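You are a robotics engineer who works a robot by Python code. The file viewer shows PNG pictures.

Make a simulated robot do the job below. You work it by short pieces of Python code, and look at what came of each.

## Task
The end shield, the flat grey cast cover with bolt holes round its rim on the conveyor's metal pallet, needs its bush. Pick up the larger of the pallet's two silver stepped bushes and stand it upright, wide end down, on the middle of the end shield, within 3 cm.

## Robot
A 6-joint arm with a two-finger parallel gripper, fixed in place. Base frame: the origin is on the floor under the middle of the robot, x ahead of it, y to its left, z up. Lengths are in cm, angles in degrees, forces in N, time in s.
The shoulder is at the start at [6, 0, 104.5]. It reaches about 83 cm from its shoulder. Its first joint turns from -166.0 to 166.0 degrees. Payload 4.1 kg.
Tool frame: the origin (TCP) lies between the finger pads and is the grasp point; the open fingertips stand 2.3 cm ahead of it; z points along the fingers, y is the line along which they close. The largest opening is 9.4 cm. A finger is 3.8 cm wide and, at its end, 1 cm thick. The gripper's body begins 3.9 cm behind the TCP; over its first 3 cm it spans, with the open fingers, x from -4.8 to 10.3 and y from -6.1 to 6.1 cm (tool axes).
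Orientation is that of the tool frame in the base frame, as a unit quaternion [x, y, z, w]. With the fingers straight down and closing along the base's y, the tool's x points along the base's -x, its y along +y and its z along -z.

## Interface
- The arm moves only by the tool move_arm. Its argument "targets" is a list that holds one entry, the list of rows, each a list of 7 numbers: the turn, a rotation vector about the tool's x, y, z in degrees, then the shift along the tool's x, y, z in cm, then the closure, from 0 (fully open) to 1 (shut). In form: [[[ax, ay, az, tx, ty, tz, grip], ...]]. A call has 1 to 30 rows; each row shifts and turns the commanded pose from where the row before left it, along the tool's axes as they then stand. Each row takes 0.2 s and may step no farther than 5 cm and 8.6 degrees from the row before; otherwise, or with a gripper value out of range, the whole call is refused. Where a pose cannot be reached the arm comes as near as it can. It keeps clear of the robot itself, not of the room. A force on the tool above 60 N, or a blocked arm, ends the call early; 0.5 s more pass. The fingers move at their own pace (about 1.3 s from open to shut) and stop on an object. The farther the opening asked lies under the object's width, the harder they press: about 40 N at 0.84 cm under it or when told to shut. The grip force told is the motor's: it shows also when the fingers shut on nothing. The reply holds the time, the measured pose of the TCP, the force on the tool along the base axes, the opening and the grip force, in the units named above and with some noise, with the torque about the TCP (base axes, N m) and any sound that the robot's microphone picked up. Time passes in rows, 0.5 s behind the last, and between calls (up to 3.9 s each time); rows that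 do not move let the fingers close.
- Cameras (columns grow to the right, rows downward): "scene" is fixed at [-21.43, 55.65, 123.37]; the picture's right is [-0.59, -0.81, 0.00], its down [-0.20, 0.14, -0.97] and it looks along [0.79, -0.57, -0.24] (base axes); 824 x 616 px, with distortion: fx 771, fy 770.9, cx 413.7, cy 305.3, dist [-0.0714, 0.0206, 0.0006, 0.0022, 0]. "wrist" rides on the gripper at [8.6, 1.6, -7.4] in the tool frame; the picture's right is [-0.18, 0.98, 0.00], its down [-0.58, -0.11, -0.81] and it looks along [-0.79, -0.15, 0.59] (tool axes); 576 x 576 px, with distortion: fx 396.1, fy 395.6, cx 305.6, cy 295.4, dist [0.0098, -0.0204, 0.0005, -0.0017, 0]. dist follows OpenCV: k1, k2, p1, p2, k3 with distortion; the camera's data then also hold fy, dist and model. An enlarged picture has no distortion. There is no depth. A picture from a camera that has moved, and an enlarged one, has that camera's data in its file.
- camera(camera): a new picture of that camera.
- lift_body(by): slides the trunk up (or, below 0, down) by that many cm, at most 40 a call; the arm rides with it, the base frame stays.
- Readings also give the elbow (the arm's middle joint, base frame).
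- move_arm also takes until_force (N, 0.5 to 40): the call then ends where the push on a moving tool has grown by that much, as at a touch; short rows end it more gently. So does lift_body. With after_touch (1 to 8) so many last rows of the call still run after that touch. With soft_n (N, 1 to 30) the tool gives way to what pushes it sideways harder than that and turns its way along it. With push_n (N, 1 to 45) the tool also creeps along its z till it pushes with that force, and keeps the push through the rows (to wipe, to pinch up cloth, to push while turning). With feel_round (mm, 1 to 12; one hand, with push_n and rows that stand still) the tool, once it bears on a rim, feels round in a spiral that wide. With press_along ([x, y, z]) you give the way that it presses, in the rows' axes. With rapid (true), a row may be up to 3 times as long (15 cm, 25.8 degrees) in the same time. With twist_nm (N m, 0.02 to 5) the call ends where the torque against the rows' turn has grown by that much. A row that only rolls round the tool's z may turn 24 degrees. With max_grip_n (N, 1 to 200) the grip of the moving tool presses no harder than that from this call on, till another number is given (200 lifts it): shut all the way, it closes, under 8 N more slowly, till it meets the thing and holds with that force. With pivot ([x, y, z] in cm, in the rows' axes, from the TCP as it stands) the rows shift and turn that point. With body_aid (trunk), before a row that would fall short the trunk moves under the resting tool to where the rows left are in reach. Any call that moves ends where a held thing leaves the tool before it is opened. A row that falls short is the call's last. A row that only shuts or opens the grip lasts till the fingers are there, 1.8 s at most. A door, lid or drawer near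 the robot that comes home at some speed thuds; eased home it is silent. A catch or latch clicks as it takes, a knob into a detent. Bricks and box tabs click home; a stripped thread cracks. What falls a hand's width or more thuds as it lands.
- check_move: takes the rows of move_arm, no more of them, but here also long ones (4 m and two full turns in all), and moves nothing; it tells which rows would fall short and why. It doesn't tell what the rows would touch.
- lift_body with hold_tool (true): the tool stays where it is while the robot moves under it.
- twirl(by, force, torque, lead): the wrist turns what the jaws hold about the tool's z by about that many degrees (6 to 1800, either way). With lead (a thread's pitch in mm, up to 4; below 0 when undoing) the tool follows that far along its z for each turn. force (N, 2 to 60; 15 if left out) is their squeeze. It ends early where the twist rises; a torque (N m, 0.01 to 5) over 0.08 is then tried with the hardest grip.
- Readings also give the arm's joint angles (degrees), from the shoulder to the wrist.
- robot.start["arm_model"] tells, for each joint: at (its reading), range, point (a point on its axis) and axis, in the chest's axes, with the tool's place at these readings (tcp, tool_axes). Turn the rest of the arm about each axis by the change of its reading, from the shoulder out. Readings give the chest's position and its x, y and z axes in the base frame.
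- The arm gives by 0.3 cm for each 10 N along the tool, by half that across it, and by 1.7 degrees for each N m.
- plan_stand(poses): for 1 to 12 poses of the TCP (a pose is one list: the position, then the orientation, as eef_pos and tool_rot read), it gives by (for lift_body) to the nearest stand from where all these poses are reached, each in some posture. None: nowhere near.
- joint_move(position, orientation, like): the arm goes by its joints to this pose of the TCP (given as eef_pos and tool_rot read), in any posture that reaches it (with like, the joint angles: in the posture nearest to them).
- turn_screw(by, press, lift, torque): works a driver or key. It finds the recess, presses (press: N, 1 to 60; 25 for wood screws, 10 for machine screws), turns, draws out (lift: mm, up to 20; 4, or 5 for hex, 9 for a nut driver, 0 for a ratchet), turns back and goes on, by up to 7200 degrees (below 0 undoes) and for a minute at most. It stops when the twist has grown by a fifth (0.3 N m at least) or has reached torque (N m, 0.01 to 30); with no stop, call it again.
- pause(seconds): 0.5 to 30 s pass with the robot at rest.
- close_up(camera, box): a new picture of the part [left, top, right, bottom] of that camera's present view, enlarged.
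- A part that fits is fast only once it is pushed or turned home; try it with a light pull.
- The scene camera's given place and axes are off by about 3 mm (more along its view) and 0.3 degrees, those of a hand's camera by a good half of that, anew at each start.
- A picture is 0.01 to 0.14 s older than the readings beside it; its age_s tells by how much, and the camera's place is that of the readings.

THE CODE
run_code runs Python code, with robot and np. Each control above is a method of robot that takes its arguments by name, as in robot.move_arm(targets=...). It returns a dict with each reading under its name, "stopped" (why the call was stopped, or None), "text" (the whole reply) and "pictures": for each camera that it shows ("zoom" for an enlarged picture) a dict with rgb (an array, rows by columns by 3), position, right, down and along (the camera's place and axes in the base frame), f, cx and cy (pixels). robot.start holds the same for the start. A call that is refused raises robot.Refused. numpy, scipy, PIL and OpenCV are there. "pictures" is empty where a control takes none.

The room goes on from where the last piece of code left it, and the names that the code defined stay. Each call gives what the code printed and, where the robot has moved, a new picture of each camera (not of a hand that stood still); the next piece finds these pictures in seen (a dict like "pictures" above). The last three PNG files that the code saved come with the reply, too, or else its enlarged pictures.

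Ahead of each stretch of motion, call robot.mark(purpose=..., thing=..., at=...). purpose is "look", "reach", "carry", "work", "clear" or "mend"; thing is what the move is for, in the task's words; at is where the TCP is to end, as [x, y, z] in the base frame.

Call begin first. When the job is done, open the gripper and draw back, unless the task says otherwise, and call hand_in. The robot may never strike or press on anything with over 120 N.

Request:
begin()

```text
The code runs in /workdir/runs/start0.
t: 0.0
eef_pos: [38.58, -13.57, 115.98]
tool_rot: [0.0, 1.0, 0.0, 0.0]
ft_force: [-0.5, -0.1, -0.3]
moment: [-0.03, -0.03, -0.01]
finger_gap: 9.39
grasp_force: 0.0
joint angles: [22.6, -3.8, 0.0, 103.7, 0.0, 80.2, -22.6]
elbow: [7.49, -0.4, 135.84]
trunk travel left (down, up): [-47.5, 11.5]
chest position: [0.05, -0.08, 104.48]
chest axes: [[1.0, -0.0002, 0.0], [0.0002, 1.0, 0.0], [0.0, 0.0, 1.0]]
at 0 s; pictures: scene, wrist
```

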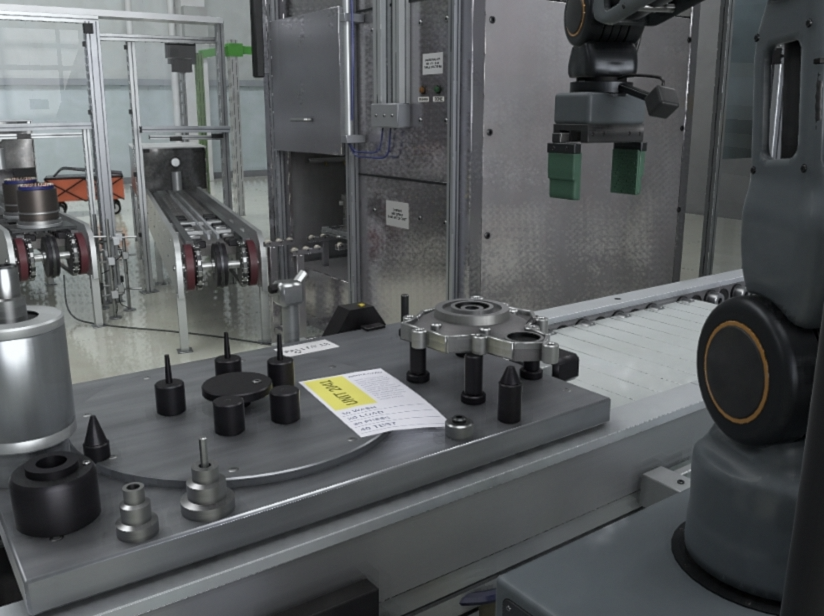

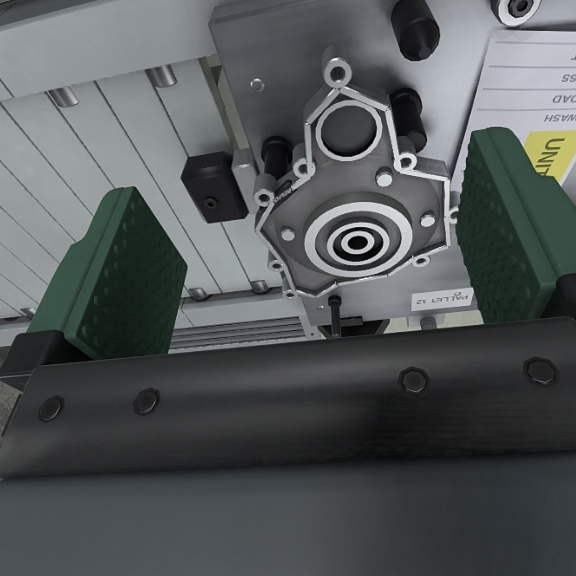

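```python
from PIL import Image
import cv2
print(robot.start.keys())
for k,v in robot.start.items():
    if k not in('pictures',): print(k, v)
for c,p in robot.start['pictures'].items():
    print(c,{k:(v if k!='rgb' else v.shape) for k,v in p.items()})
z1=robot.close_up(camera='scene',box=[90,410,270,560])
Image.fromarray(z1['pictures']['zoom']['rgb']).save('z1.png')
z2=robot.close_up(camera='scene',box=[385,275,585,425])
Image.fromarray(z2['pictures']['zoom']['rgb']).save('z2.png')
z3=robot.close_up(camera='wrist',box=[230,40,490,320])
Image.fromarray(z3['pictures']['zoom']['rgb']).save('z3.png')
for z in (z1,z2,z3):
    print({k:(v if k!='rgb' else v.shape) for k,v in z['pictures']['zoom'].items()})
```

```text
dict_keys(['stopped', 'text', 't', 'eef_pos', 'tool_rot', 'ft_force', 'moment', 'finger_gap', 'grasp_force', 'joint angles', 'elbow', 'trunk travel left (down, up)', 'chest position', 'chest axes', 'pictures', 'arm_model'])
stopped None
text t: 0.0
eef_pos: [38.58, -13.57, 115.98]
tool_rot: [0.0, 1.0, 0.0, 0.0]
ft_force: [-0.5, -0.1, -0.3]
moment: [-0.03, -0.03, -0.01]
finger_gap: 9.39
grasp_force: 0.0
joint angles: [22.6, -3.8, 0.0, 103.7, 0.0, 80.2, -22.6]
elbow: [7.49, -0.4, 135.84]
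trunk travel left (down, up): [-47.5, 11.5]
chest position: [0.05, -0.08, 104.48]
chest axes: [[1.0, -0.0002, 0.0], [0.0002, 1.0, 0.0], [0.0, 0.0, 1.0]]
t 0.0
eef_pos [38.58, -13.57, 115.98]
tool_rot [0.0, 1.0, 0.0, 0.0]
ft_force [-0.5, -0.1, -0.3]
moment [-0.03, -0.03, -0.01]
finger_gap 9.39
grasp_force 0.0
joint angles [22.6, -3.8, 0.0, 103.7, 0.0, 80.2, -22.6]
elbow [7.49, -0.4, 135.84]
trunk travel left (down, up) [-47.5, 11.5]
chest position [0.05, -0.08, 104.48]
chest axes [[1.0, -0.0002, 0.0], [0.0002, 1.0, 0.0], [0.0, 0.0, 1.0]]
arm_model {'at': [22.57, -3.82, 0.0, 103.67, 0.0, 80.15, -22.56], 'range': [[-164.0, 164.0], [-84.0, 118.0], [0.0, 0.0], [2.0, 147.0], [-164.0, 164.0], [-115.0, 115.0], [-172.0, 172.0]], 'point': [[6.0, 0.0, -16.08], [6.0, 0.0, 0.01], [5.43, 0.24, 9.35], [7.42, -0.59, 31.4], [17.8, -4.91, 33.12], [38.64, -13.57, 29.2], [38.64, -13.57, 22.2]], 'axis': [[0.0, 0.0, -1.0], [0.3837, 0.9234, 0.0], [0.0, 0.0, 0.0], [0.3837, 0.9234, 0.0], [0.9098, -0.3781, -0.1711], [0.3837, 0.9234, -0.0001], [-0.0001, 0.0, -1.0]], 'slides': [False, False, False, False, False, False, False], 'tcp': [38.64, -13.57, 11.5], 'tool_axes': [[-1.0, 0.0001, 0.0001], [0.0001, 1.0, 0.0], [-0.0001, 0.0, -1.0]]}
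scene {'position': array([-21.43,  55.65, 123.37]), 'right': array([-0.5855, -0.8106,  0.    ]), 'down': array([-0.1981,  0.1431, -0.9697]), 'along': array([ 0.7861, -0.5678, -0.2443]), 'f': 771.0, 'cx': 413.7, 'cy': 305.3, 'fy': 770.9, 'dist': array([-0.0714,  0.0206,  0.0006,  0.0022,  0.    ]), 'model': 'radial', 'age_s': 0.068, 'rgb': (616, 824, 3)}
wrist {'position': array([ 29.92, -11.9 , 123.37]), 'right': array([1.828e-01, 9.831e-01, 3.000e-04]), 'down': array([ 0.5813, -0.1084,  0.8064]), 'along': array([ 0.7928, -0.1473, -0.5914]), 'f': 396.1, 'cx': 305.6, 'cy': 295.4, 'fy': 395.6, 'dist': array([ 0.0098, -0.0204,  0.0005, -0.0017,  0.    ]), 'model': 'radial', 'age_s': 0.047, 'rgb': (576, 576, 3)}
{'position': array([-21.43,  55.65, 123.37]), 'right': array([-0.5855, -0.8106,  0.    ]), 'down': array([-0.1981,  0.1431, -0.9697]), 'along': array([ 0.7861, -0.5678, -0.2443]), 'f': 3052.5, 'cx': 1353.4, 'cy': -416.3, 'age_s': 0.068, 'rgb': (613, 824, 3)}
{'position': array([-21.43,  55.65, 123.37]), 'right': array([-0.5855, -0.8106,  0.    ]), 'down': array([-0.1981,  0.1431, -0.9697]), 'along': array([ 0.7861, -0.5678, -0.2443]), 'f': 3139.3, 'cx': 120.7, 'cy': 123.7, 'age_s': 0.068, 'rgb': (613, 824, 3)}
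{'position': array([ 29.92, -11.9 , 123.37]), 'right': array([1.828e-01, 9.831e-01, 3.000e-04]), 'down': array([ 0.5813, -0.1084,  0.8064]), 'along': array([ 0.7928, -0.1473, -0.5914]), 'f': 810.2, 'cx': 175.3, 'cy': 525.5, 'age_s': 0.047, 'rgb': (576, 576, 3)}
at 0 s; pictures: z1.png, z2.png, z3.png
```

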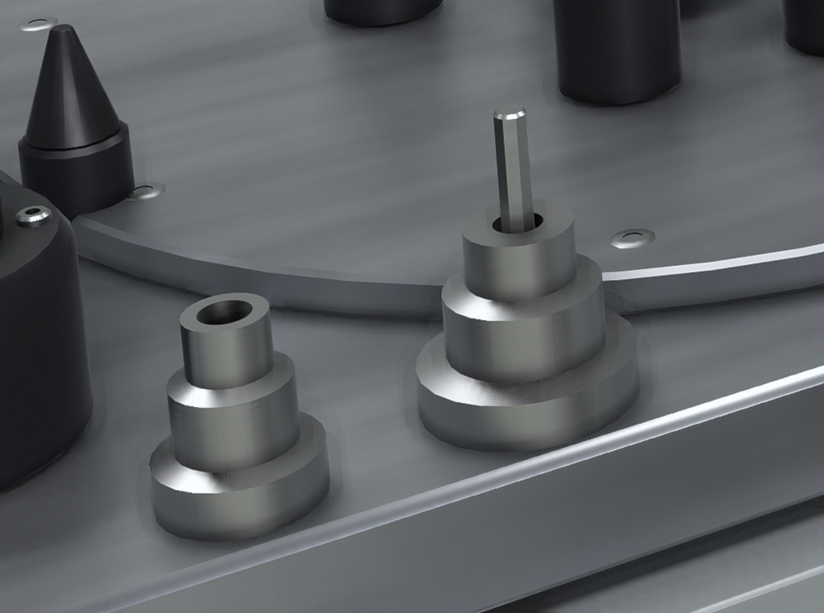

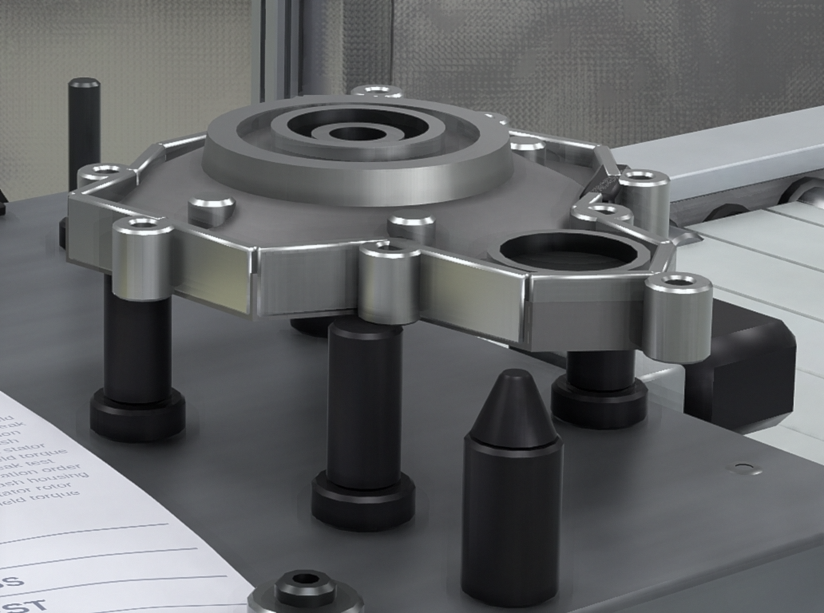

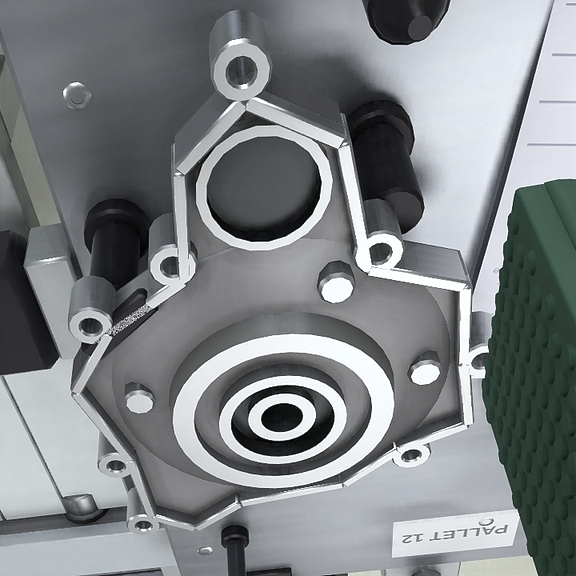

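```python
S=robot.start['pictures']['scene']; W=robot.start['pictures']['wrist']
Z1=z1['pictures']['zoom'];Z2=z2['pictures']['zoom'];Z3=z3['pictures']['zoom']
def ray(p,u,v):
    if 'dist' in p and p.get('dist') is not None:
        K=np.array([[p['f'],0,p['cx']],[0,p.get('fy',p['f']),p['cy']],[0,0,1]])
        x,y=cv2.undistortPoints(np.array([[[u,v]]],float),K,np.array(p['dist'],float)).ravel()
    else:
        x,y=(u-p['cx'])/p['f'],(v-p['cy'])/p['f']
    d=np.array(p['along'])+x*np.array(p['right'])+y*np.array(p['down'])
    return np.array(p['position'],float),d/np.linalg.norm(d)
def tri(*rays):
    A=np.zeros((3,3));b=np.zeros(3)
    for o,d in rays:
        M=np.eye(3)-np.outer(d,d);A+=M;b+=M@o
    X=np.linalg.solve(A,b)
    return X,[round(float(np.linalg.norm(np.cross(X-o,d))),2) for o,d in rays]
def onz(p,u,v,z):
    o,d=ray(p,u,v);return o+d*(z-o[2])/d[2]
def proj(p,X):
    X=np.atleast_2d(np.array(X,float))-p['position']
    c=np.stack([X@p['right'],X@p['down'],X@p['along']],1)
    K=np.array([[p['f'],0,p['cx']],[0,p.get('fy',p['f']),p['cy']],[0,0,1]])
    d=np.array(p['dist'],float) if p.get('dist') is not None else np.zeros(5)
    return cv2.projectPoints(c,np.zeros(3),np.zeros(3),K,d)[0].reshape(-1,2)
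print('shield ctr',tri(ray(Z2,358,132),ray(Z3,282,417)))
print('ear',tri(ray(Z2,678,280),ray(Z3,241,70)))
print('ear2',tri(ray(Z2,390,246),ray(Z3,381,249)))
print('ear3',tri(ray(Z2,643,175),ray(Z3,90,324)))
print('cone tip',tri(ray(Z2,515,372),ray(Z3,420,27)))
print('plate screw',tri(ray(Z2,743,468),ray(Z3,77,96)))
print('side ring',tri(ray(Z2,569,250),ray(Z3,264,187)))
print('pin',tri(ray(Z2,84,81),ray(W,334,298)))
print('pallet corner',tri(ray(S,610,399),ray(W,211,22)))
```

```text
shield ctr (array([ 58.1782824 , -11.97411421,  96.7653044 ]), [0.11, 0.11])
ear (array([ 42.96803824, -12.00793955,  95.26186654]), [0.12, 0.12])
ear2 (array([50.90862615, -7.28109478, 95.21794666]), [0.16, 0.16])
ear3 (array([ 52.28699366, -19.78549841,  95.32876676]), [0.09, 0.09])
cone tip (array([43.55021474, -5.86225126, 93.35773533]), [0.11, 0.11])
plate screw (array([ 46.75495321, -19.43495773,  86.43756986]), [0.08, 0.08])
side ring (array([ 47.3506694 , -11.65146845,  95.20840539]), [0.14, 0.14])
pin (array([ 75.61596564, -14.90051267,  93.03722713]), [2.55, 2.55])
pallet corner (array([ 41.12984087, -21.76794891,  86.31096937]), [0.02, 0.02])
at 0 s; pictures: none, as the robot has not moved
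```

```python
z4=robot.close_up(camera='scene',box=[160,425,260,530])
Z4=z4['pictures']['zoom'];Image.fromarray(Z4['rgb']).save('z4.png')
print(Z4['rgb'].shape,Z4['f'])
z5=robot.close_up(camera='scene',box=[420,285,530,335])
Z5=z5['pictures']['zoom'];Image.fromarray(Z5['rgb']).save('z5.png')
z6=robot.close_up(camera='wrist',box=[295,185,420,300])
Z6=z6['pictures']['zoom'];Image.fromarray(Z6['rgb']).save('z6.png')
for u,v in [(528,450),(418,400),(639,385),(240,540)]:
    print(onz(Z1,u,v,86.4))
print(onz(S,30,585,86.35),onz(S,610,399,86.35))
```

```text
(613, 824, 3) 4395.1
[41.77819702 33.73128829 86.4       ]
[45.55879997 35.01225385 86.4       ]
[43.12930167 30.41369132 86.4       ]
[41.81317636 40.31794099 86.4       ]
[40.44110319 49.59548084 86.35      ] [ 41.07978433 -21.67890981  86.35      ]
at 0 s; pictures: z4.png, z5.png, z6.png
```

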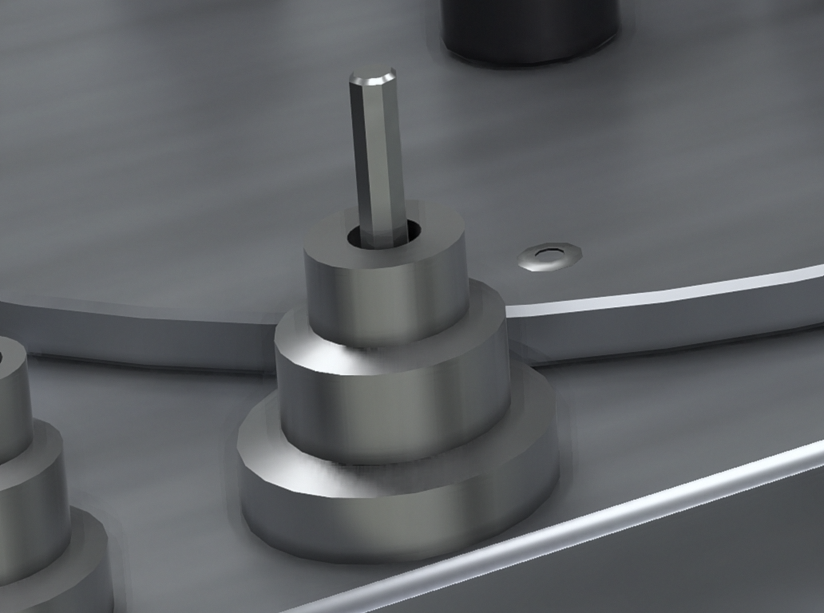

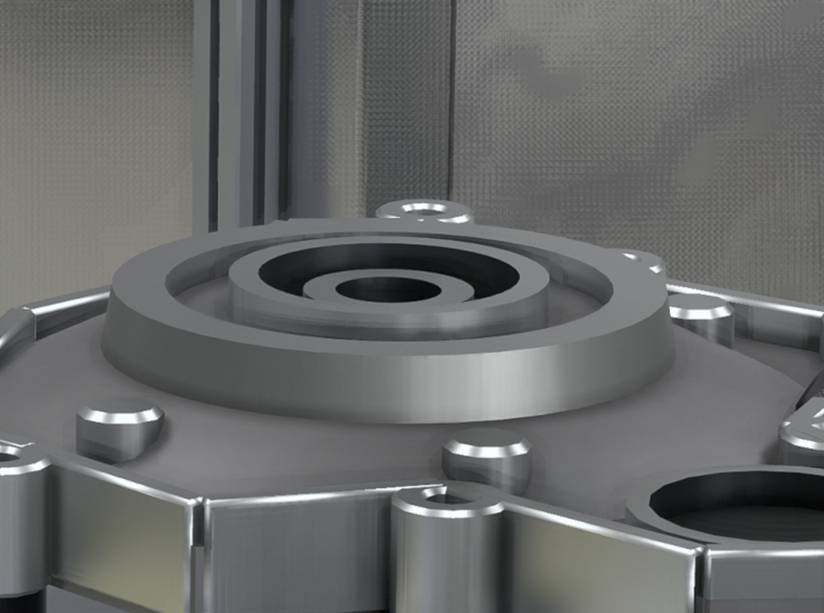

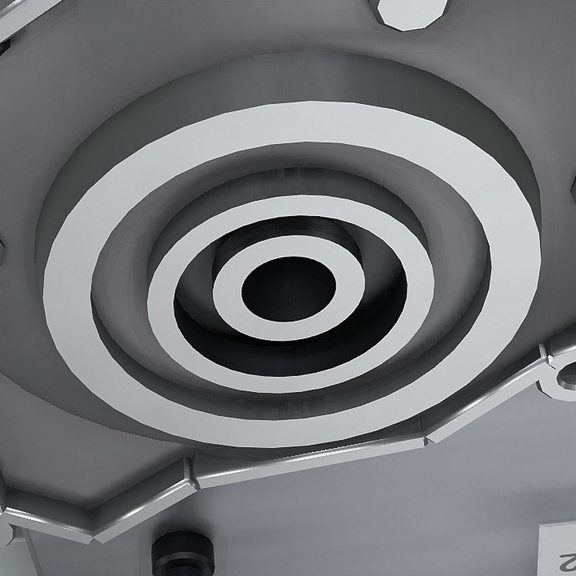

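```python
from scipy.optimize import least_squares
from PIL import ImageDraw
def circ(c,r,n=360):
    t=np.linspace(0,2*np.pi,n);return np.stack([c[0]+r*np.cos(t),c[1]+r*np.sin(t),np.full(n,c[2])],1)
def cres(p,pts,c,r):
    uv=proj(p,circ(c,r,1500));return [np.min(np.linalg.norm(uv-np.array(q),axis=1)) for q in pts]
def rr(p,pts,c,r):
    return [np.linalg.norm(onz(p,u,v,c[2])[:2]-c[:2])-r for u,v in pts]
rings={'outer_o':([(112,285),(390,355),(667,288),(200,338),(580,337),(200,238)],[(43,290),(300,101),(540,275),(290,447),(100,165),(480,160),(100,390)]),
 'outer_i':([(165,285),(612,288),(390,340)],[(91,290),(300,142),(491,270),(290,421)]),
 'mid_o':([(229,274),(549,277),(390,313),(390,237)],[(147,297),(295,195),(434,285),(290,393)]),
 'mid_i':([(259,272),(520,275),(390,244)],[(174,300),(295,215),(408,287),(290,376)]),
 'in_o':([(303,291),(475,293),(390,269)],[(213,293),(290,236),(364,285),(290,341)]),
 'in_i':([(335,290),(441,291),(388,277),(388,304)],[(242,292),(290,256),(336,287),(290,322)])}
for k,(a,b) in rings.items():
    f=lambda x: np.r_[np.array(cres(Z5,a,x[:3],x[3]))*0.4,np.array(cres(Z6,b,x[:3],x[3]))*0.4]
    g=lambda x: np.r_[rr(Z5,a,x[:3],x[3]),rr(Z6,b,x[:3],x[3])]
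    s=least_squares(g,[58.2,-12,97,3]);print(k,s.x.round(2),np.abs(s.fun).max().round(2))
    for z in (97.0,):
        s=least_squares(lambda x: rr(Z6,b,np.r_[x[:2],z],x[2]),[58,-12,2]);print('   wrist only',s.x.round(2))
# bush
B={'base_bot':[(243,515),(300,553),(380,563),(470,548),(540,505),(559,465)],
'base_top':[(238,442),(280,484),(370,498),(470,480),(540,440),(555,405)],
'mid_bot':[(283,430),(320,457),(380,465),(460,448),(508,405)],
'mid_top':[(275,338),(310,368),(370,376),(450,362),(505,318)],
'top_bot':[(309,322),(340,343),(380,347),(440,335),(469,303)],
'top_top':[(304,243),(335,264),(380,268),(440,254),(465,225),(345,210),(430,202)],
'bore':[(347,237),(380,250),(421,230),(410,220),(358,225)]}
s=least_squares(lambda x: rr(Z4,B['base_bot'],np.r_[x[:2],86.35],x[2]),[44,32,2.8]);print(s.x,s.fun);bc=s.x[:2]
for k,v in B.items():
    s=least_squares(lambda x: rr(Z4,v,np.r_[bc,x[0]],x[1]),[89,2]);print(k,s.x.round(2),np.abs(s.fun).max().round(2))
o,d=ray(Z4,373,74);t=np.dot(bc-o[:2],d[:2])/np.dot(d[:2],d[:2]);print('pin top',o+t*d,'pin dia',47/Z4['f']*t)
```

```text
outer_o [ 58.18 -11.98  96.86   5.12] 0.34
   wrist only [ 57.89 -12.08   5.07]
outer_i [ 58.17 -11.97  96.89   4.14] 0.12
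   wrist only [ 57.97 -12.03   4.13]
mid_o [ 58.16 -11.98  97.08   2.95] 0.13
   wrist only [ 58.16 -12.04   2.97]
mid_i [ 58.16 -11.97  97.05   2.43] 0.09
   wrist only [ 58.15 -12.02   2.42]
in_o [ 58.18 -11.99  96.77   1.59] 0.1
   wrist only [ 57.86 -12.04   1.56]
in_i [ 58.17 -11.97  96.76   1.  ] 0.11
   wrist only [ 57.84 -12.03   0.98]
[44.20640597 32.71065879  2.55467473] [ 0.04362703 -0.07228421 -0.0049672   0.06890075 -0.02008264 -0.01519374]
base_bot [86.35  2.55] 0.07
base_top [87.52  2.56] 0.05
mid_bot [87.71  1.82] 0.04
mid_top [89.31  1.85] 0.04
top_bot [89.53  1.28] 0.05
top_top [90.92  1.27] 0.05
bore [90.93  0.6 ] 0.03
pin top [44.21091186 32.72355967 93.76834711] pin dia 0.8081096694627946
at 0 s; pictures: none, as the robot has not moved
```

```python
from scipy.spatial.transform import Rotation as R
sb=[(153,510),(180,534),(230,540),(290,522),(329,480)]
s=least_squares(lambda x: rr(Z1,sb,np.r_[x[:2],86.35],x[2]),[44,39,2]);print('small',s.x,s.fun);sc=s.x[:2]
for k,v in {'mid_top':[(167,392),(215,408),(270,398),(295,370)],'top_top':[(180,320),(220,334),(269,305),(232,293)]}.items():
    s=least_squares(lambda x: rr(Z1,v,np.r_[sc,x[0]],x[1]),[89,2]);print(k,s.x.round(2),np.abs(s.fun).max().round(2))
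print('black cyl',onz(S,55,535,86.35),'cone',onz(S,97,462,86.35),'housing',onz(S,30,470,86.35))
for uv in [(170,414),(229,434),(285,423),(281,385),(228,375)]: print(onz(S,*uv,87.1).round(1))
print('plan',robot.plan_stand(poses=[[44.2,32.7,90.5,0,1,0,0],[44.2,32.7,104,0,1,0,0],[58.2,-12,101.2,0,1,0,0],[58.2,-12,110,0,1,0,0]])['text'])
Rd=R.from_quat([0,1,0,0])
def rows_from(pts,p0,grips,Rt=Rd):
    rows=[];p=np.array(p0,float)
    for q,g in zip(pts,grips):
        d=Rt.inv().apply(np.array(q)-p);p=np.array(q,float)
        rows.append([0,0,0,*[float(x) for x in d],float(g)])
    return rows
def bez(ctrl,n,ease=True):
    from math import comb
    ctrl=np.array(ctrl,float);m=len(ctrl)-1;t=np.linspace(0,1,600)
    P=sum(comb(m,i)*((1-t)**(m-i)*t**i)[:,None]*ctrl[i] for i in range(m+1))
    L=np.r_[0,np.cumsum(np.linalg.norm(np.diff(P,axis=0),axis=1))]
    k=(np.arange(n)+0.5)/n
    v=np.minimum(1,np.minimum(k,1-k)/0.22) if ease else np.ones(n)
    s=np.cumsum(v)/v.sum()*L[-1]
    return np.stack([np.interp(s,L,P[:,i]) for i in range(3)],1)
p0=np.array(robot.start['eef_pos'])
pts=bez([p0,[42,12,113],[44.2,32.7,111],[44.2,32.7,100]],16)
rows=rows_from(pts,p0,np.linspace(0,0.33,16))
print(pts.round(1),np.linalg.norm(np.array(rows)[:,3:6],axis=1).round(1))
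print(robot.check_move(targets=[rows])['text'])
```

```text
small [43.78278308 39.69170153  1.87679335] [ 0.02037268 -0.05060966  0.04527631 -0.01149642 -0.00354291]
mid_top [89.25  1.36] 0.08
top_top [90.87  0.96] 0.03
black cyl [47.49718606 46.19525119 86.35      ] cone [61.01331619 39.04085372 86.35      ] housing [63.10903401 45.61962448 86.35      ]
[68.2 28.3 87.1]
[58.2 24.7 87.1]
[57.4 17.8 87.1]
[69.7 12.2 87.1]
[77.9 16.6 87.1]
plan by: 10.0
[[ 3.870e+01 -1.300e+01  1.159e+02]
 [ 3.890e+01 -1.120e+01  1.157e+02]
 [ 3.930e+01 -8.300e+00  1.154e+02]
 [ 3.980e+01 -4.200e+00  1.149e+02]
 [ 4.030e+01 -1.000e-01  1.144e+02]
 [ 4.080e+01  4.000e+00  1.138e+02]
 [ 4.130e+01  8.000e+00  1.132e+02]
 [ 4.180e+01  1.210e+01  1.125e+02]
 [ 4.230e+01  1.620e+01  1.117e+02]
 [ 4.280e+01  2.020e+01  1.107e+02]
 [ 4.320e+01  2.410e+01  1.094e+02]
 [ 4.370e+01  2.780e+01  1.076e+02]
 [ 4.400e+01  3.100e+01  1.049e+02]
 [ 4.420e+01  3.240e+01  1.023e+02]
 [ 4.420e+01  3.270e+01  1.006e+02]
 [ 4.420e+01  3.270e+01  1.000e+02]] [0.6 1.8 3.  4.1 4.2 4.2 4.2 4.2 4.2 4.2 4.2 4.2 4.1 2.9 1.8 0.6]
every row is in reach
at 0 s; pictures: scene, wrist
```

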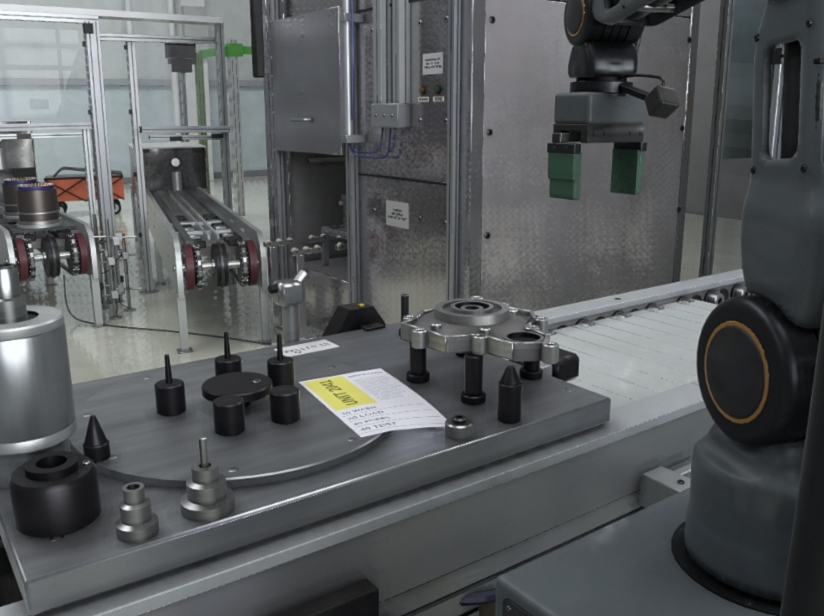

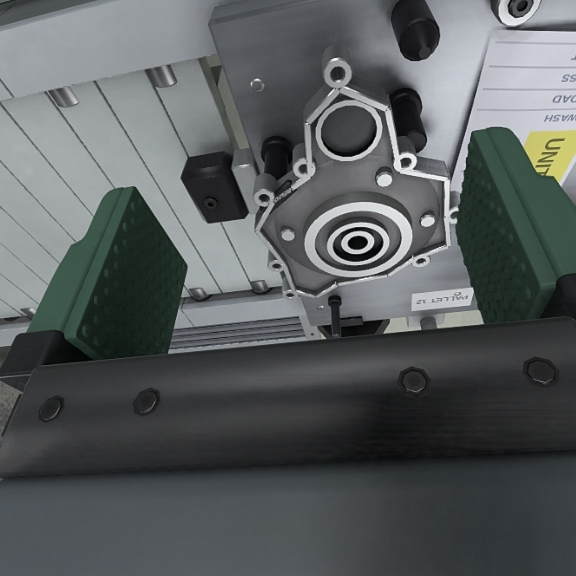

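```python
np.set_printoptions(suppress=True,precision=2)
for P in [[44.2,32.7,90.5],[44.2,32.7,104],[58.2,-12,101.2],[58.2,-12,106],[58.2,-12,110],[52,-12,112],[52,10,107]]:
    print(P,robot.plan_stand(poses=[P+[0,1,0,0]])['text'])
way=[[44.2,32.7,100],[44.2,32.7,90.5],[44.2,32.7,101],[52,10,107],[58.2,-12,105],[58.2,-12,101.2],[58.2,-12,110]]
print(robot.check_move(targets=[rows_from(way,p0,[0.3]*len(way))])['text'])
```

```text
[44.2, 32.7, 90.5] by: 0.0
[44.2, 32.7, 104] by: 10.0
[58.2, -12, 101.2] by: 10.0
[58.2, -12, 106] by: 10.0
[58.2, -12, 110] by: 10.0
[52, -12, 112] by: 10.0
[52, 10, 107] by: 0.0
every row is in reach
at 0 s; pictures: scene, wrist
```

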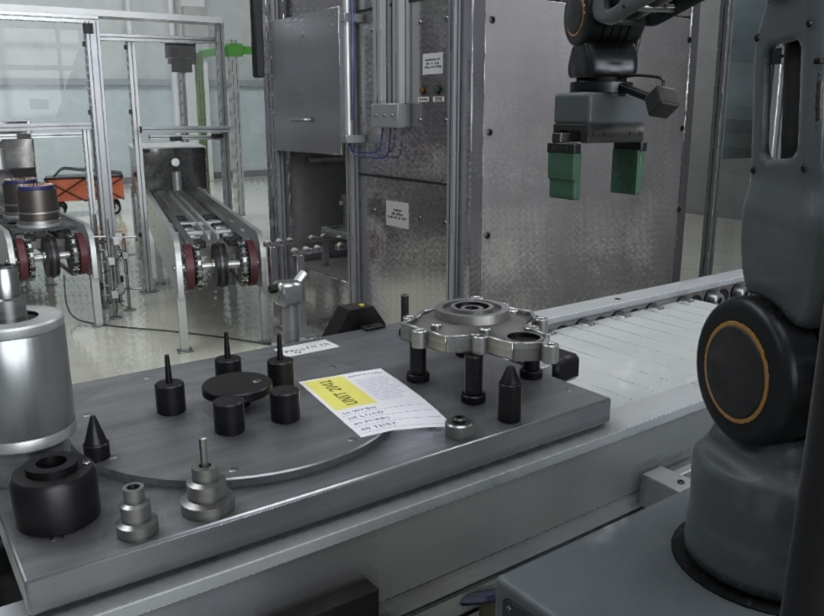

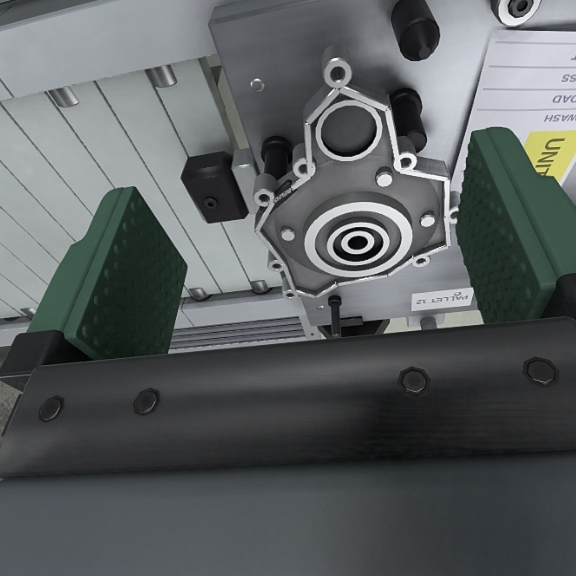

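```python
robot.mark(purpose='reach',thing='larger silver stepped bush',at=[44.2,32.7,90.5])
r=robot.move_arm(targets=[rows]);print(r['text'])
```

```text
t: 4.0
eef_pos: [44.3, 32.69, 99.97]
tool_rot: [0.002, 1.0, 0.0, 0.002]
ft_force: [-0.2, 0.2, -0.4]
moment: [-0.02, 0.03, -0.01]
finger_gap: 6.79
grasp_force: 0.1
joint angles: [-40.6, 29.7, 0.0, 87.4, -0.1, 62.7, 40.9]
elbow: [20.4, 12.05, 129.35]
joints allow a turn about the tool's z of: [130.0, -210.0]
trunk travel left (down, up): [-47.5, 11.5]
chest position: [0.05, -0.07, 104.48]
chest axes: [[1.0, 0.0, 0.0], [0.0, 1.0, -0.0001], [0.0, 0.0001, 1.0]]
at 4 s; pictures: scene, wrist
```

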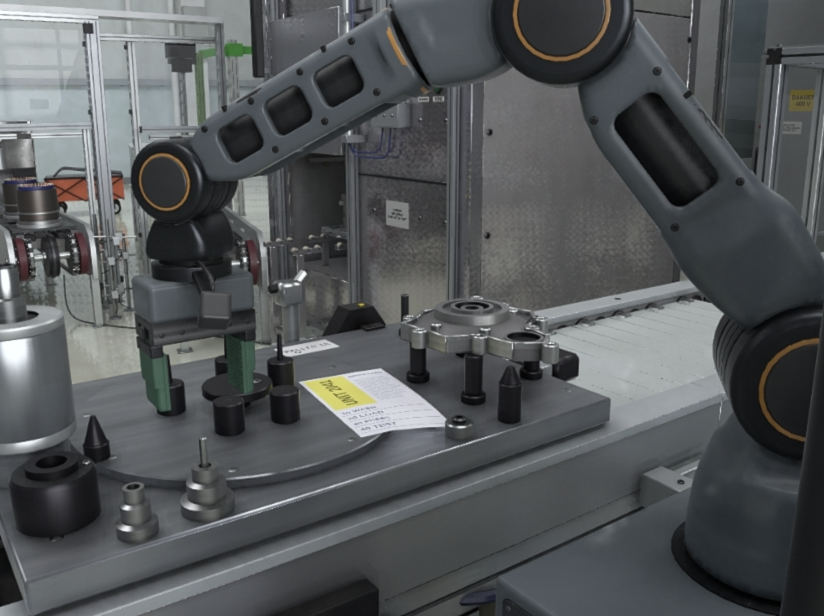

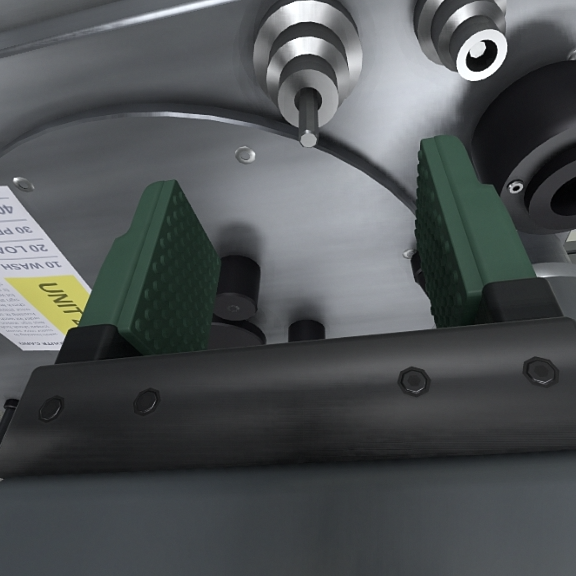

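```python
z7=robot.close_up(camera='wrist',box=[230,0,390,160])
Z7=z7['pictures']['zoom'];Image.fromarray(Z7['rgb']).save('z7.png')
im=Z7['rgb'].copy()
for z,rad in [(86.35,2.55),(87.52,2.55),(89.31,1.85),(90.92,1.27),(90.92,.6),(93.77,.4)]:
    for u,v in proj(Z7,circ([*bc,z],rad,60)): cv2.circle(im,(int(round(u)),int(round(v))),1,(255,0,0),-1)
Image.fromarray(im).save('z7o.png')
print({k:v for k,v in Z7.items() if k!='rgb'})
print(robot.camera(camera='wrist')['text'])
```

```text
{'position': array([ 35.53,  34.36, 107.29]), 'right': array([0.19, 0.98, 0.  ]), 'down': array([ 0.58, -0.11,  0.81]), 'along': array([ 0.79, -0.15, -0.59]), 'f': 1413.6, 'cx': 270.7, 'cy': 1059.3, 'age_s': 0.046}
taken
at 4 s; pictures: z7.png, z7o.png
```

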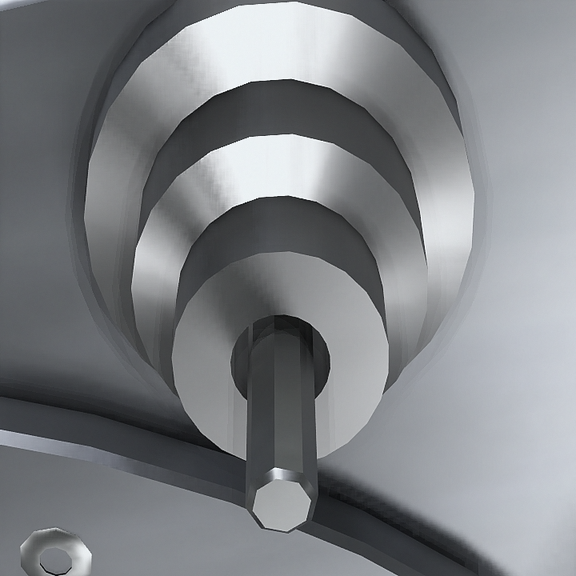

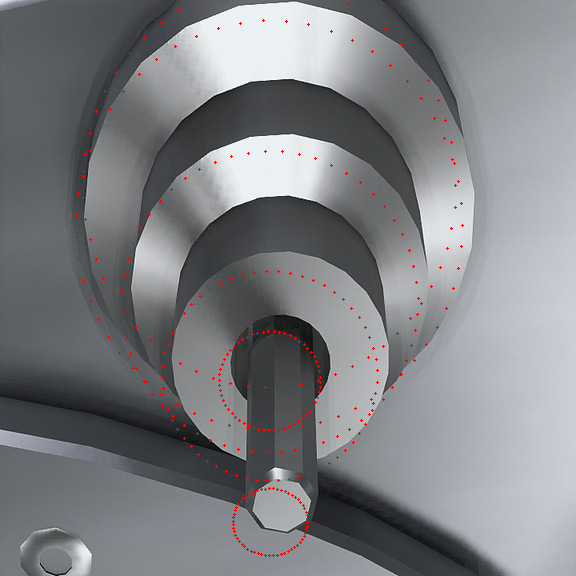

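```python
print('pin top',tri(ray(Z4,373,74),ray(Z7,282,505)))
print('bore',tri(ray(Z4,384,234),ray(Z7,280,364)))
Bw={'base_top':[(84,200),(113,95),(190,20),(270,2),(350,15),(430,70),(474,195)],'mid_top':[(133,280),(165,190),(250,135),(320,141),(400,195),(428,285)],'top_top':[(172,355),(205,283),(285,251),(355,280),(389,360),(350,440),(210,440)]}
for k in Bw:
    s=least_squares(lambda x: np.r_[rr(Z4,B[k],x[:3],x[3]),rr(Z7,Bw[k],x[:3],x[3])],[44,32.7,89,2]);print(k,s.x,np.abs(s.fun).max())
# fingers in the wrist view vs. reported pose
Wn=seen['wrist']
print(proj(Wn,[[44.3-1.9,32.69-3.15,97.67],[44.3-1.9,32.69+3.15,97.67],[44.3+1.9,32.69-3.15,97.67],[44.3+1.9,32.69+3.15,97.67]]))
print(proj(seen['scene'],[[44.3-1.9,32.69-3.15,97.67],[44.3-1.9,32.69+3.15,97.67],[44.3+1.9,32.69-3.15,97.67],[44.3+1.9,32.69+3.15,97.67]]))
z8=robot.close_up(camera='scene',box=[120,290,290,430])
Z8=z8['pictures']['zoom'];im=Z8['rgb'].copy()
for sx in(-1.9,1.9):
  for sy in(-3.15,3.15):
    for z in (97.67,99.97,103.87):
        u,v=proj(Z8,[44.3+sx,32.69+sy,z])[0];cv2.circle(im,(int(round(u)),int(round(v))),3,(255,0,0),-1)
Image.fromarray(im).save('z8.png')
```

```text
pin top (array([43.92, 32.86, 93.91]), [0.03, 0.03])
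bore (array([43.92, 32.86, 91.07]), [0.03, 0.03])
base_top [43.95 32.84 87.66  2.54] 0.07097994030556576
mid_top [43.96 32.85 89.44  1.82] 0.060129288491055144
top_top [43.93 32.85 91.07  1.26] 0.07447787141394935
[[189.76 186.11]
 [404.79 151.13]
 [232.5  266.84]
 [403.67 244.86]]
[[239.46 397.19]
 [173.45 411.85]
 [223.62 385.68]
 [159.74 399.17]]
at 4 s; pictures: z8.png
```

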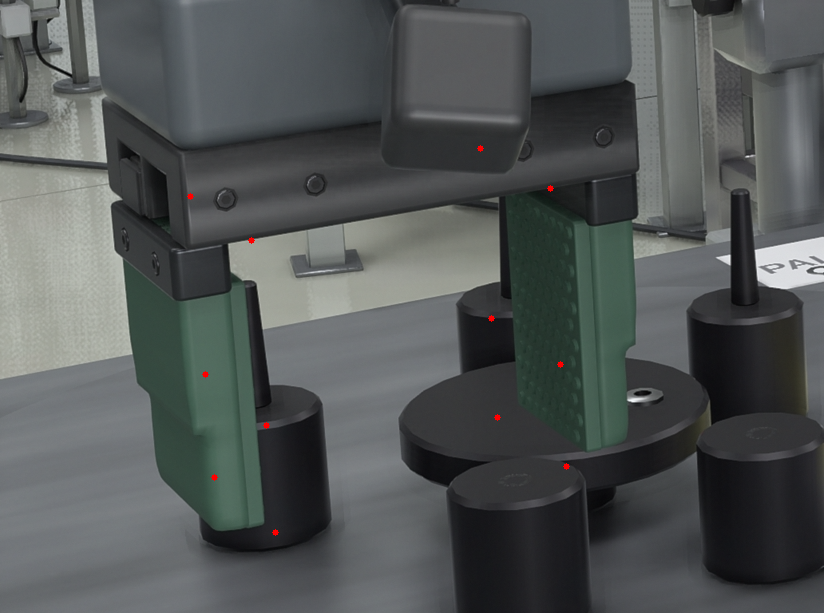

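```python
p=np.array([44.25,32.7,100.0]);G=np.array([43.95,32.85,90.5])
pts=bez([p,[G[0],G[1],98],[G[0],G[1],95],G],7)
rows=rows_from(pts,p,np.linspace(0.36,0.44,7))+[[0,0,0,0,0,0,0.44],[0,0,0,0,0,0,1.0]]
print(np.round(rows,2))
robot.mark(purpose='reach',thing='larger silver stepped bush',at=[float(x) for x in G])
r=robot.move_arm(targets=[rows]);print(r['text'])
```

```text
[[0.   0.   0.   0.07 0.04 0.55 0.36]
 [0.   0.   0.   0.13 0.07 1.65 0.37]
 [0.   0.   0.   0.06 0.03 1.7  0.39]
 [0.   0.   0.   0.03 0.01 1.7  0.4 ]
 [0.   0.   0.   0.01 0.   1.7  0.41]
 [0.   0.   0.   0.   0.   1.66 0.43]
 [0.   0.   0.   0.   0.   0.55 0.44]
 [0.   0.   0.   0.   0.   0.   0.44]
 [0.   0.   0.   0.   0.   0.   1.  ]]
t: 6.7
eef_pos: [43.91, 32.92, 90.51]
tool_rot: [-0.002, 1.0, -0.001, 0.001]
ft_force: [-0.5, -0.3, 1.0]
mean force: [0.13, 0.03, 0.03]
moment: [0.06, 0.03, -0.02]
finger_gap: 3.49
grasp_force: 39.5
joint angles: [-41.0, 37.9, 0.0, 91.7, -0.2, 50.4, 41.0]
elbow: [22.55, 14.4, 126.95]
joints allow a turn about the tool's z of: [130.0, -210.0]
trunk travel left (down, up): [-47.5, 11.5]
chest position: [0.05, -0.07, 104.48]
chest axes: [[1.0, 0.0, 0.0], [0.0, 1.0, -0.0001], [0.0, 0.0001, 1.0]]
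at 7 s; pictures: scene, wrist
```

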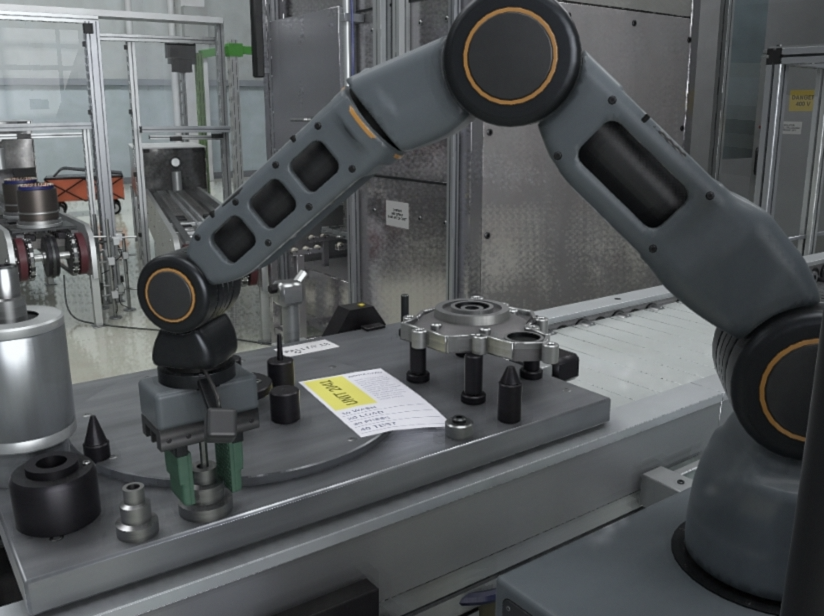

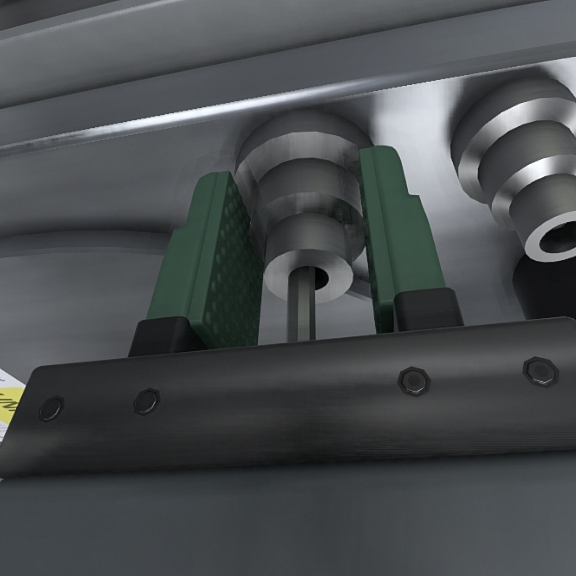

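```python
z9=robot.close_up(camera='wrist',box=[190,100,430,340])
Z9=z9['pictures']['zoom'];Image.fromarray(Z9['rgb']).save('z9.png')
z10=robot.close_up(camera='scene',box=[140,420,280,530])
Z10=z10['pictures']['zoom'];Image.fromarray(Z10['rgb']).save('z10.png')
print({k:v for k,v in Z9.items() if k!='rgb'})
```

```text
{'position': array([35.27, 34.69, 97.87]), 'right': array([ 0.18,  0.98, -0.  ]), 'down': array([ 0.58, -0.1 ,  0.81]), 'along': array([ 0.79, -0.15, -0.59]), 'f': 948.6, 'cx': 276.7, 'cy': 468.9, 'age_s': 0.016}
at 7 s; pictures: z9.png, z10.png
```

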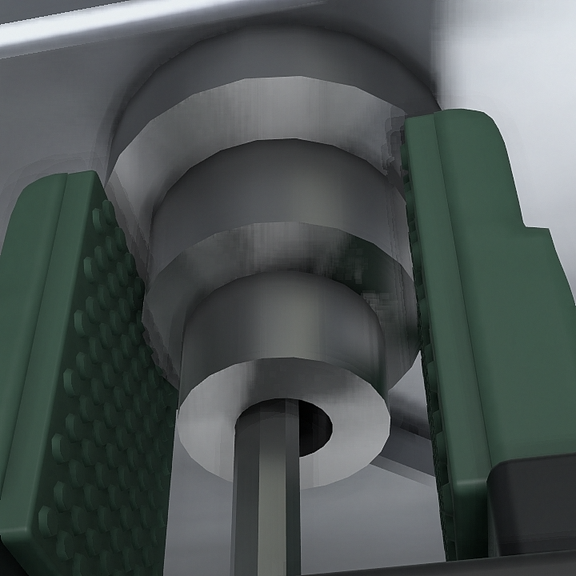

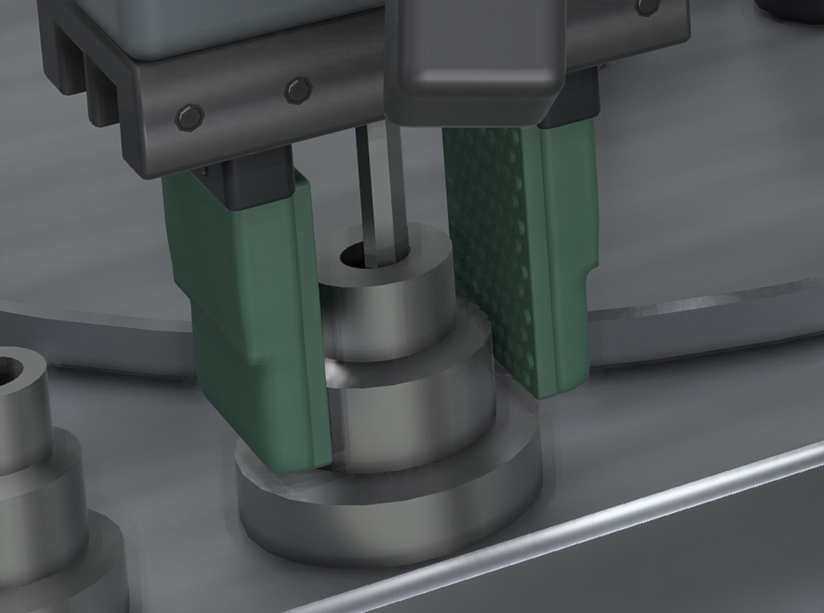

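```python
p=G.copy()
pts=[[43.95,32.72,91.0],[43.95,32.68,92.5],[43.95,32.68,94.5],[43.95,32.68,96.5],[43.95,32.68,98.3],[43.95,32.68,99.3]]
rows=rows_from(pts,p,[1]*len(pts))
robot.mark(purpose='carry',thing='larger silver stepped bush',at=[43.95,32.68,99.3])
r=robot.move_arm(targets=[rows],until_force=15);print(r['text'])
```

```text
t: 10.6
eef_pos: [43.82, 32.67, 99.4]
tool_rot: [-0.002, 1.0, -0.001, 0.001]
ft_force: [0.0, -0.6, -3.1]
moment: [0.01, 0.02, 0.02]
finger_gap: 3.49
grasp_force: 40.5
joint angles: [-40.9, 29.6, 0.0, 88.5, -0.2, 61.8, 40.8]
elbow: [19.92, 12.34, 129.68]
joints allow a turn about the tool's z of: [130.0, -210.0]
trunk travel left (down, up): [-47.5, 11.5]
chest position: [0.06, -0.06, 104.48]
chest axes: [[1.0, 0.0, -0.0001], [0.0, 1.0, -0.0002], [0.0001, 0.0002, 1.0]]
at 11 s; pictures: scene, wrist
```

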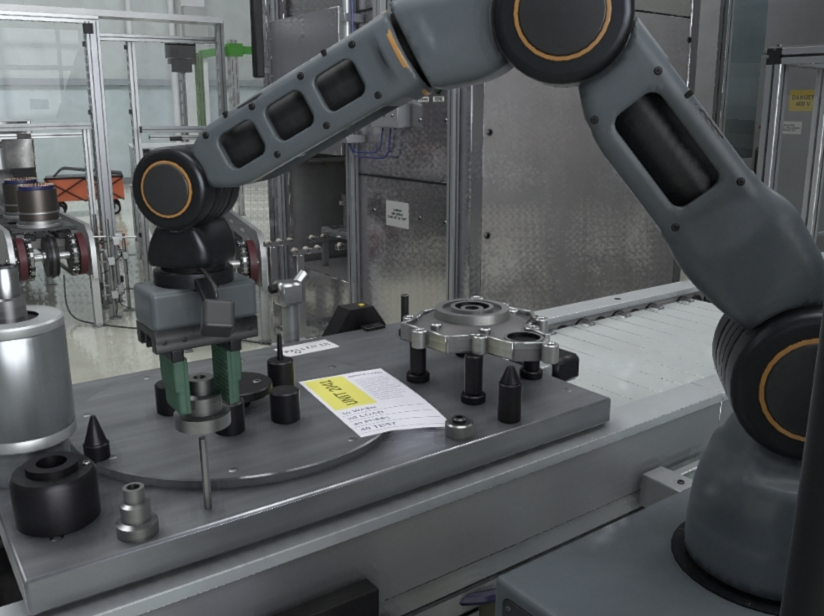

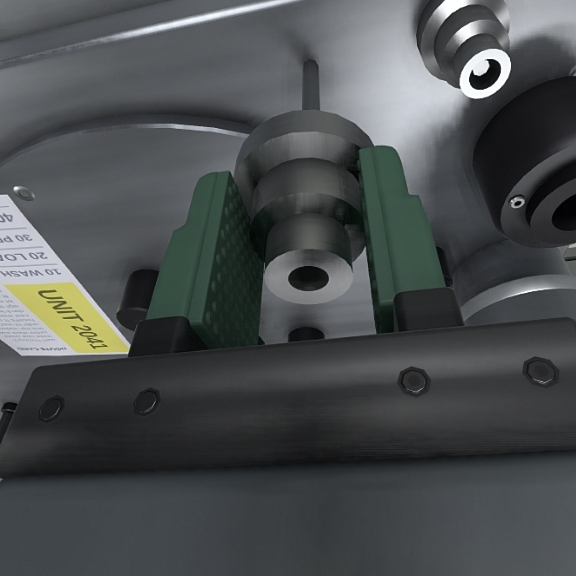

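```python
p=np.array([43.85,32.68,99.35]);H=np.array([58.17,-12.05,103.3])
pts=bez([p,[43.9,32.6,108],[52,12,108],[58.17,-12.05,110],H],19)
rows=rows_from(pts,p,[1]*len(pts))
print(np.c_[pts,np.linalg.norm(np.array(rows)[:,3:6],axis=1)])
c=robot.check_move(targets=[rows])['text'];print(c)
if 'every row is in reach' in c:
    robot.mark(purpose='carry',thing='larger silver stepped bush',at=[58.17,-12.05,101.1])
    r=robot.move_arm(targets=[rows]);print(r['text'])
```

```text
[[ 43.86  32.66  99.77   0.42]
 [ 43.98  32.36 100.97   1.25]
 [ 44.42  31.2  102.63   2.07]
 [ 45.28  28.9  104.19   2.91]
 [ 46.38  25.83 105.4    3.48]
 [ 47.5   22.63 106.21   3.49]
 [ 48.62  19.38 106.8    3.49]
 [ 49.71  16.1  107.23   3.49]
 [ 50.79  12.8  107.54   3.49]
 [ 51.85   9.48 107.74   3.49]
 [ 52.9    6.16 107.85   3.49]
 [ 53.92   2.82 107.85   3.49]
 [ 54.92  -0.51 107.72   3.49]
 [ 55.9   -3.85 107.44   3.49]
 [ 56.84  -7.16 106.88   3.49]
 [ 57.58  -9.84 106.     2.91]
 [ 58.02 -11.48 104.82   2.07]
 [ 58.16 -12.01 103.71   1.24]
 [ 58.17 -12.05 103.3    0.42]]
every row is in reach
t: 14.9
eef_pos: [58.27, -12.13, 103.03]
tool_rot: [-0.002, 1.0, -0.001, 0.0]
ft_force: [0.3, 0.0, -3.1]
moment: [0.0, 0.02, -0.02]
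finger_gap: 3.49
grasp_force: 40.3
joint angles: [13.0, 34.4, 0.0, 74.3, -0.1, 71.2, -13.2]
elbow: [26.13, -4.78, 128.24]
joints allow a turn about the tool's z of: [180.0, -160.0]
trunk travel left (down, up): [-47.5, 11.5]
chest position: [0.08, -0.08, 104.48]
chest axes: [[1.0, 0.0, -0.0004], [0.0, 1.0, 0.0], [0.0004, 0.0, 1.0]]
at 15 s; pictures: scene, wrist
```

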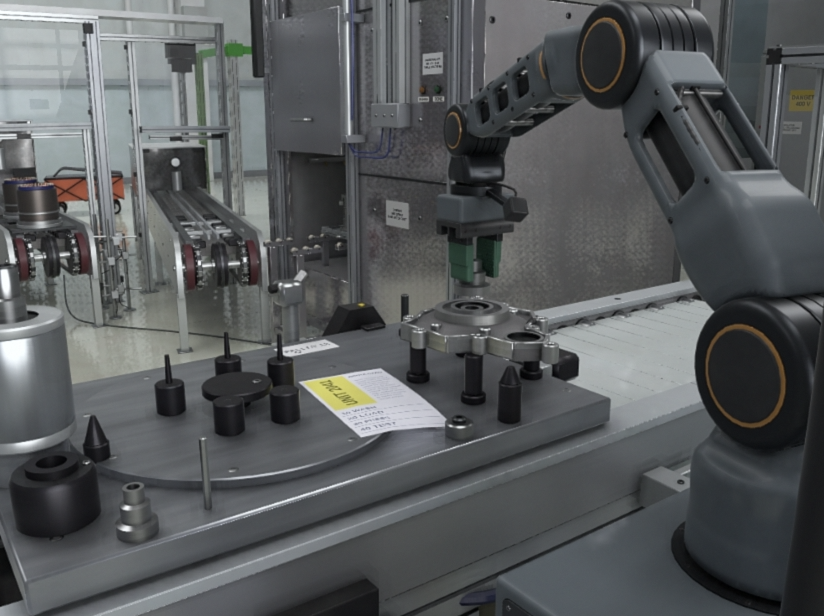

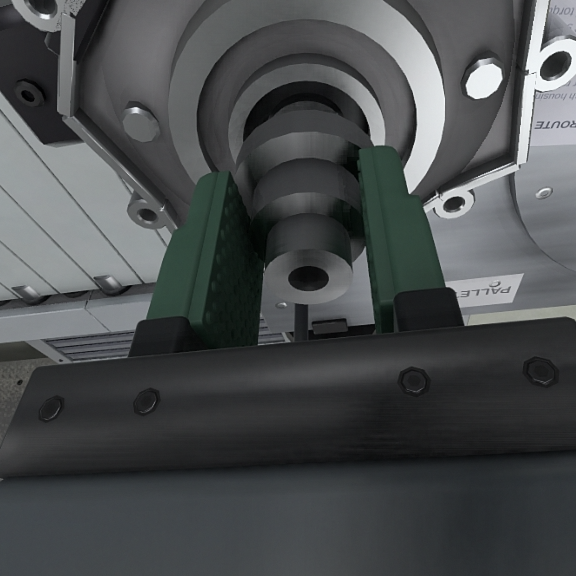

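```python
za=robot.close_up(camera='wrist',box=[150,0,470,320])
ZA=za['pictures']['zoom'];Image.fromarray(ZA['rgb']).save('za.png')
zb=robot.close_up(camera='scene',box=[420,250,530,332])
ZB=zb['pictures']['zoom'];Image.fromarray(ZB['rgb']).save('zb.png')
im=ZA['rgb'].copy()
for c,rad in [([58.17,-11.98,96.87],5.12),([58.17,-11.98,96.87],4.14),([58.17,-11.98,97.07],2.95),([58.17,-11.98,97.07],2.43)]:
    for u,v in proj(ZA,circ(c,rad,80)): cv2.circle(im,(int(round(u)),int(round(v))),1,(255,0,0),-1)
T=np.array(r['eef_pos'])
for dz,rad in [(-4.0,2.55),(-2.85,2.55),(-1.06,1.83),(.57,1.26),(.57,.6)]:
    for u,v in proj(ZA,circ(T+[0,0,dz],rad,50)): cv2.circle(im,(int(round(u)),int(round(v))),1,(0,255,255),-1)
Image.fromarray(im).save('zao.png')
print({k:v for k,v in ZA.items() if k!='rgb'})
```

```text
{'position': array([ 49.68, -10.48, 110.46]), 'right': array([ 0.18,  0.98, -0.  ]), 'down': array([ 0.58, -0.11,  0.81]), 'along': array([ 0.79, -0.15, -0.59]), 'f': 707.8, 'cx': 278.7, 'cy': 531.9, 'age_s': 0.031}
at 15 s; pictures: za.png, zb.png, zao.png
```

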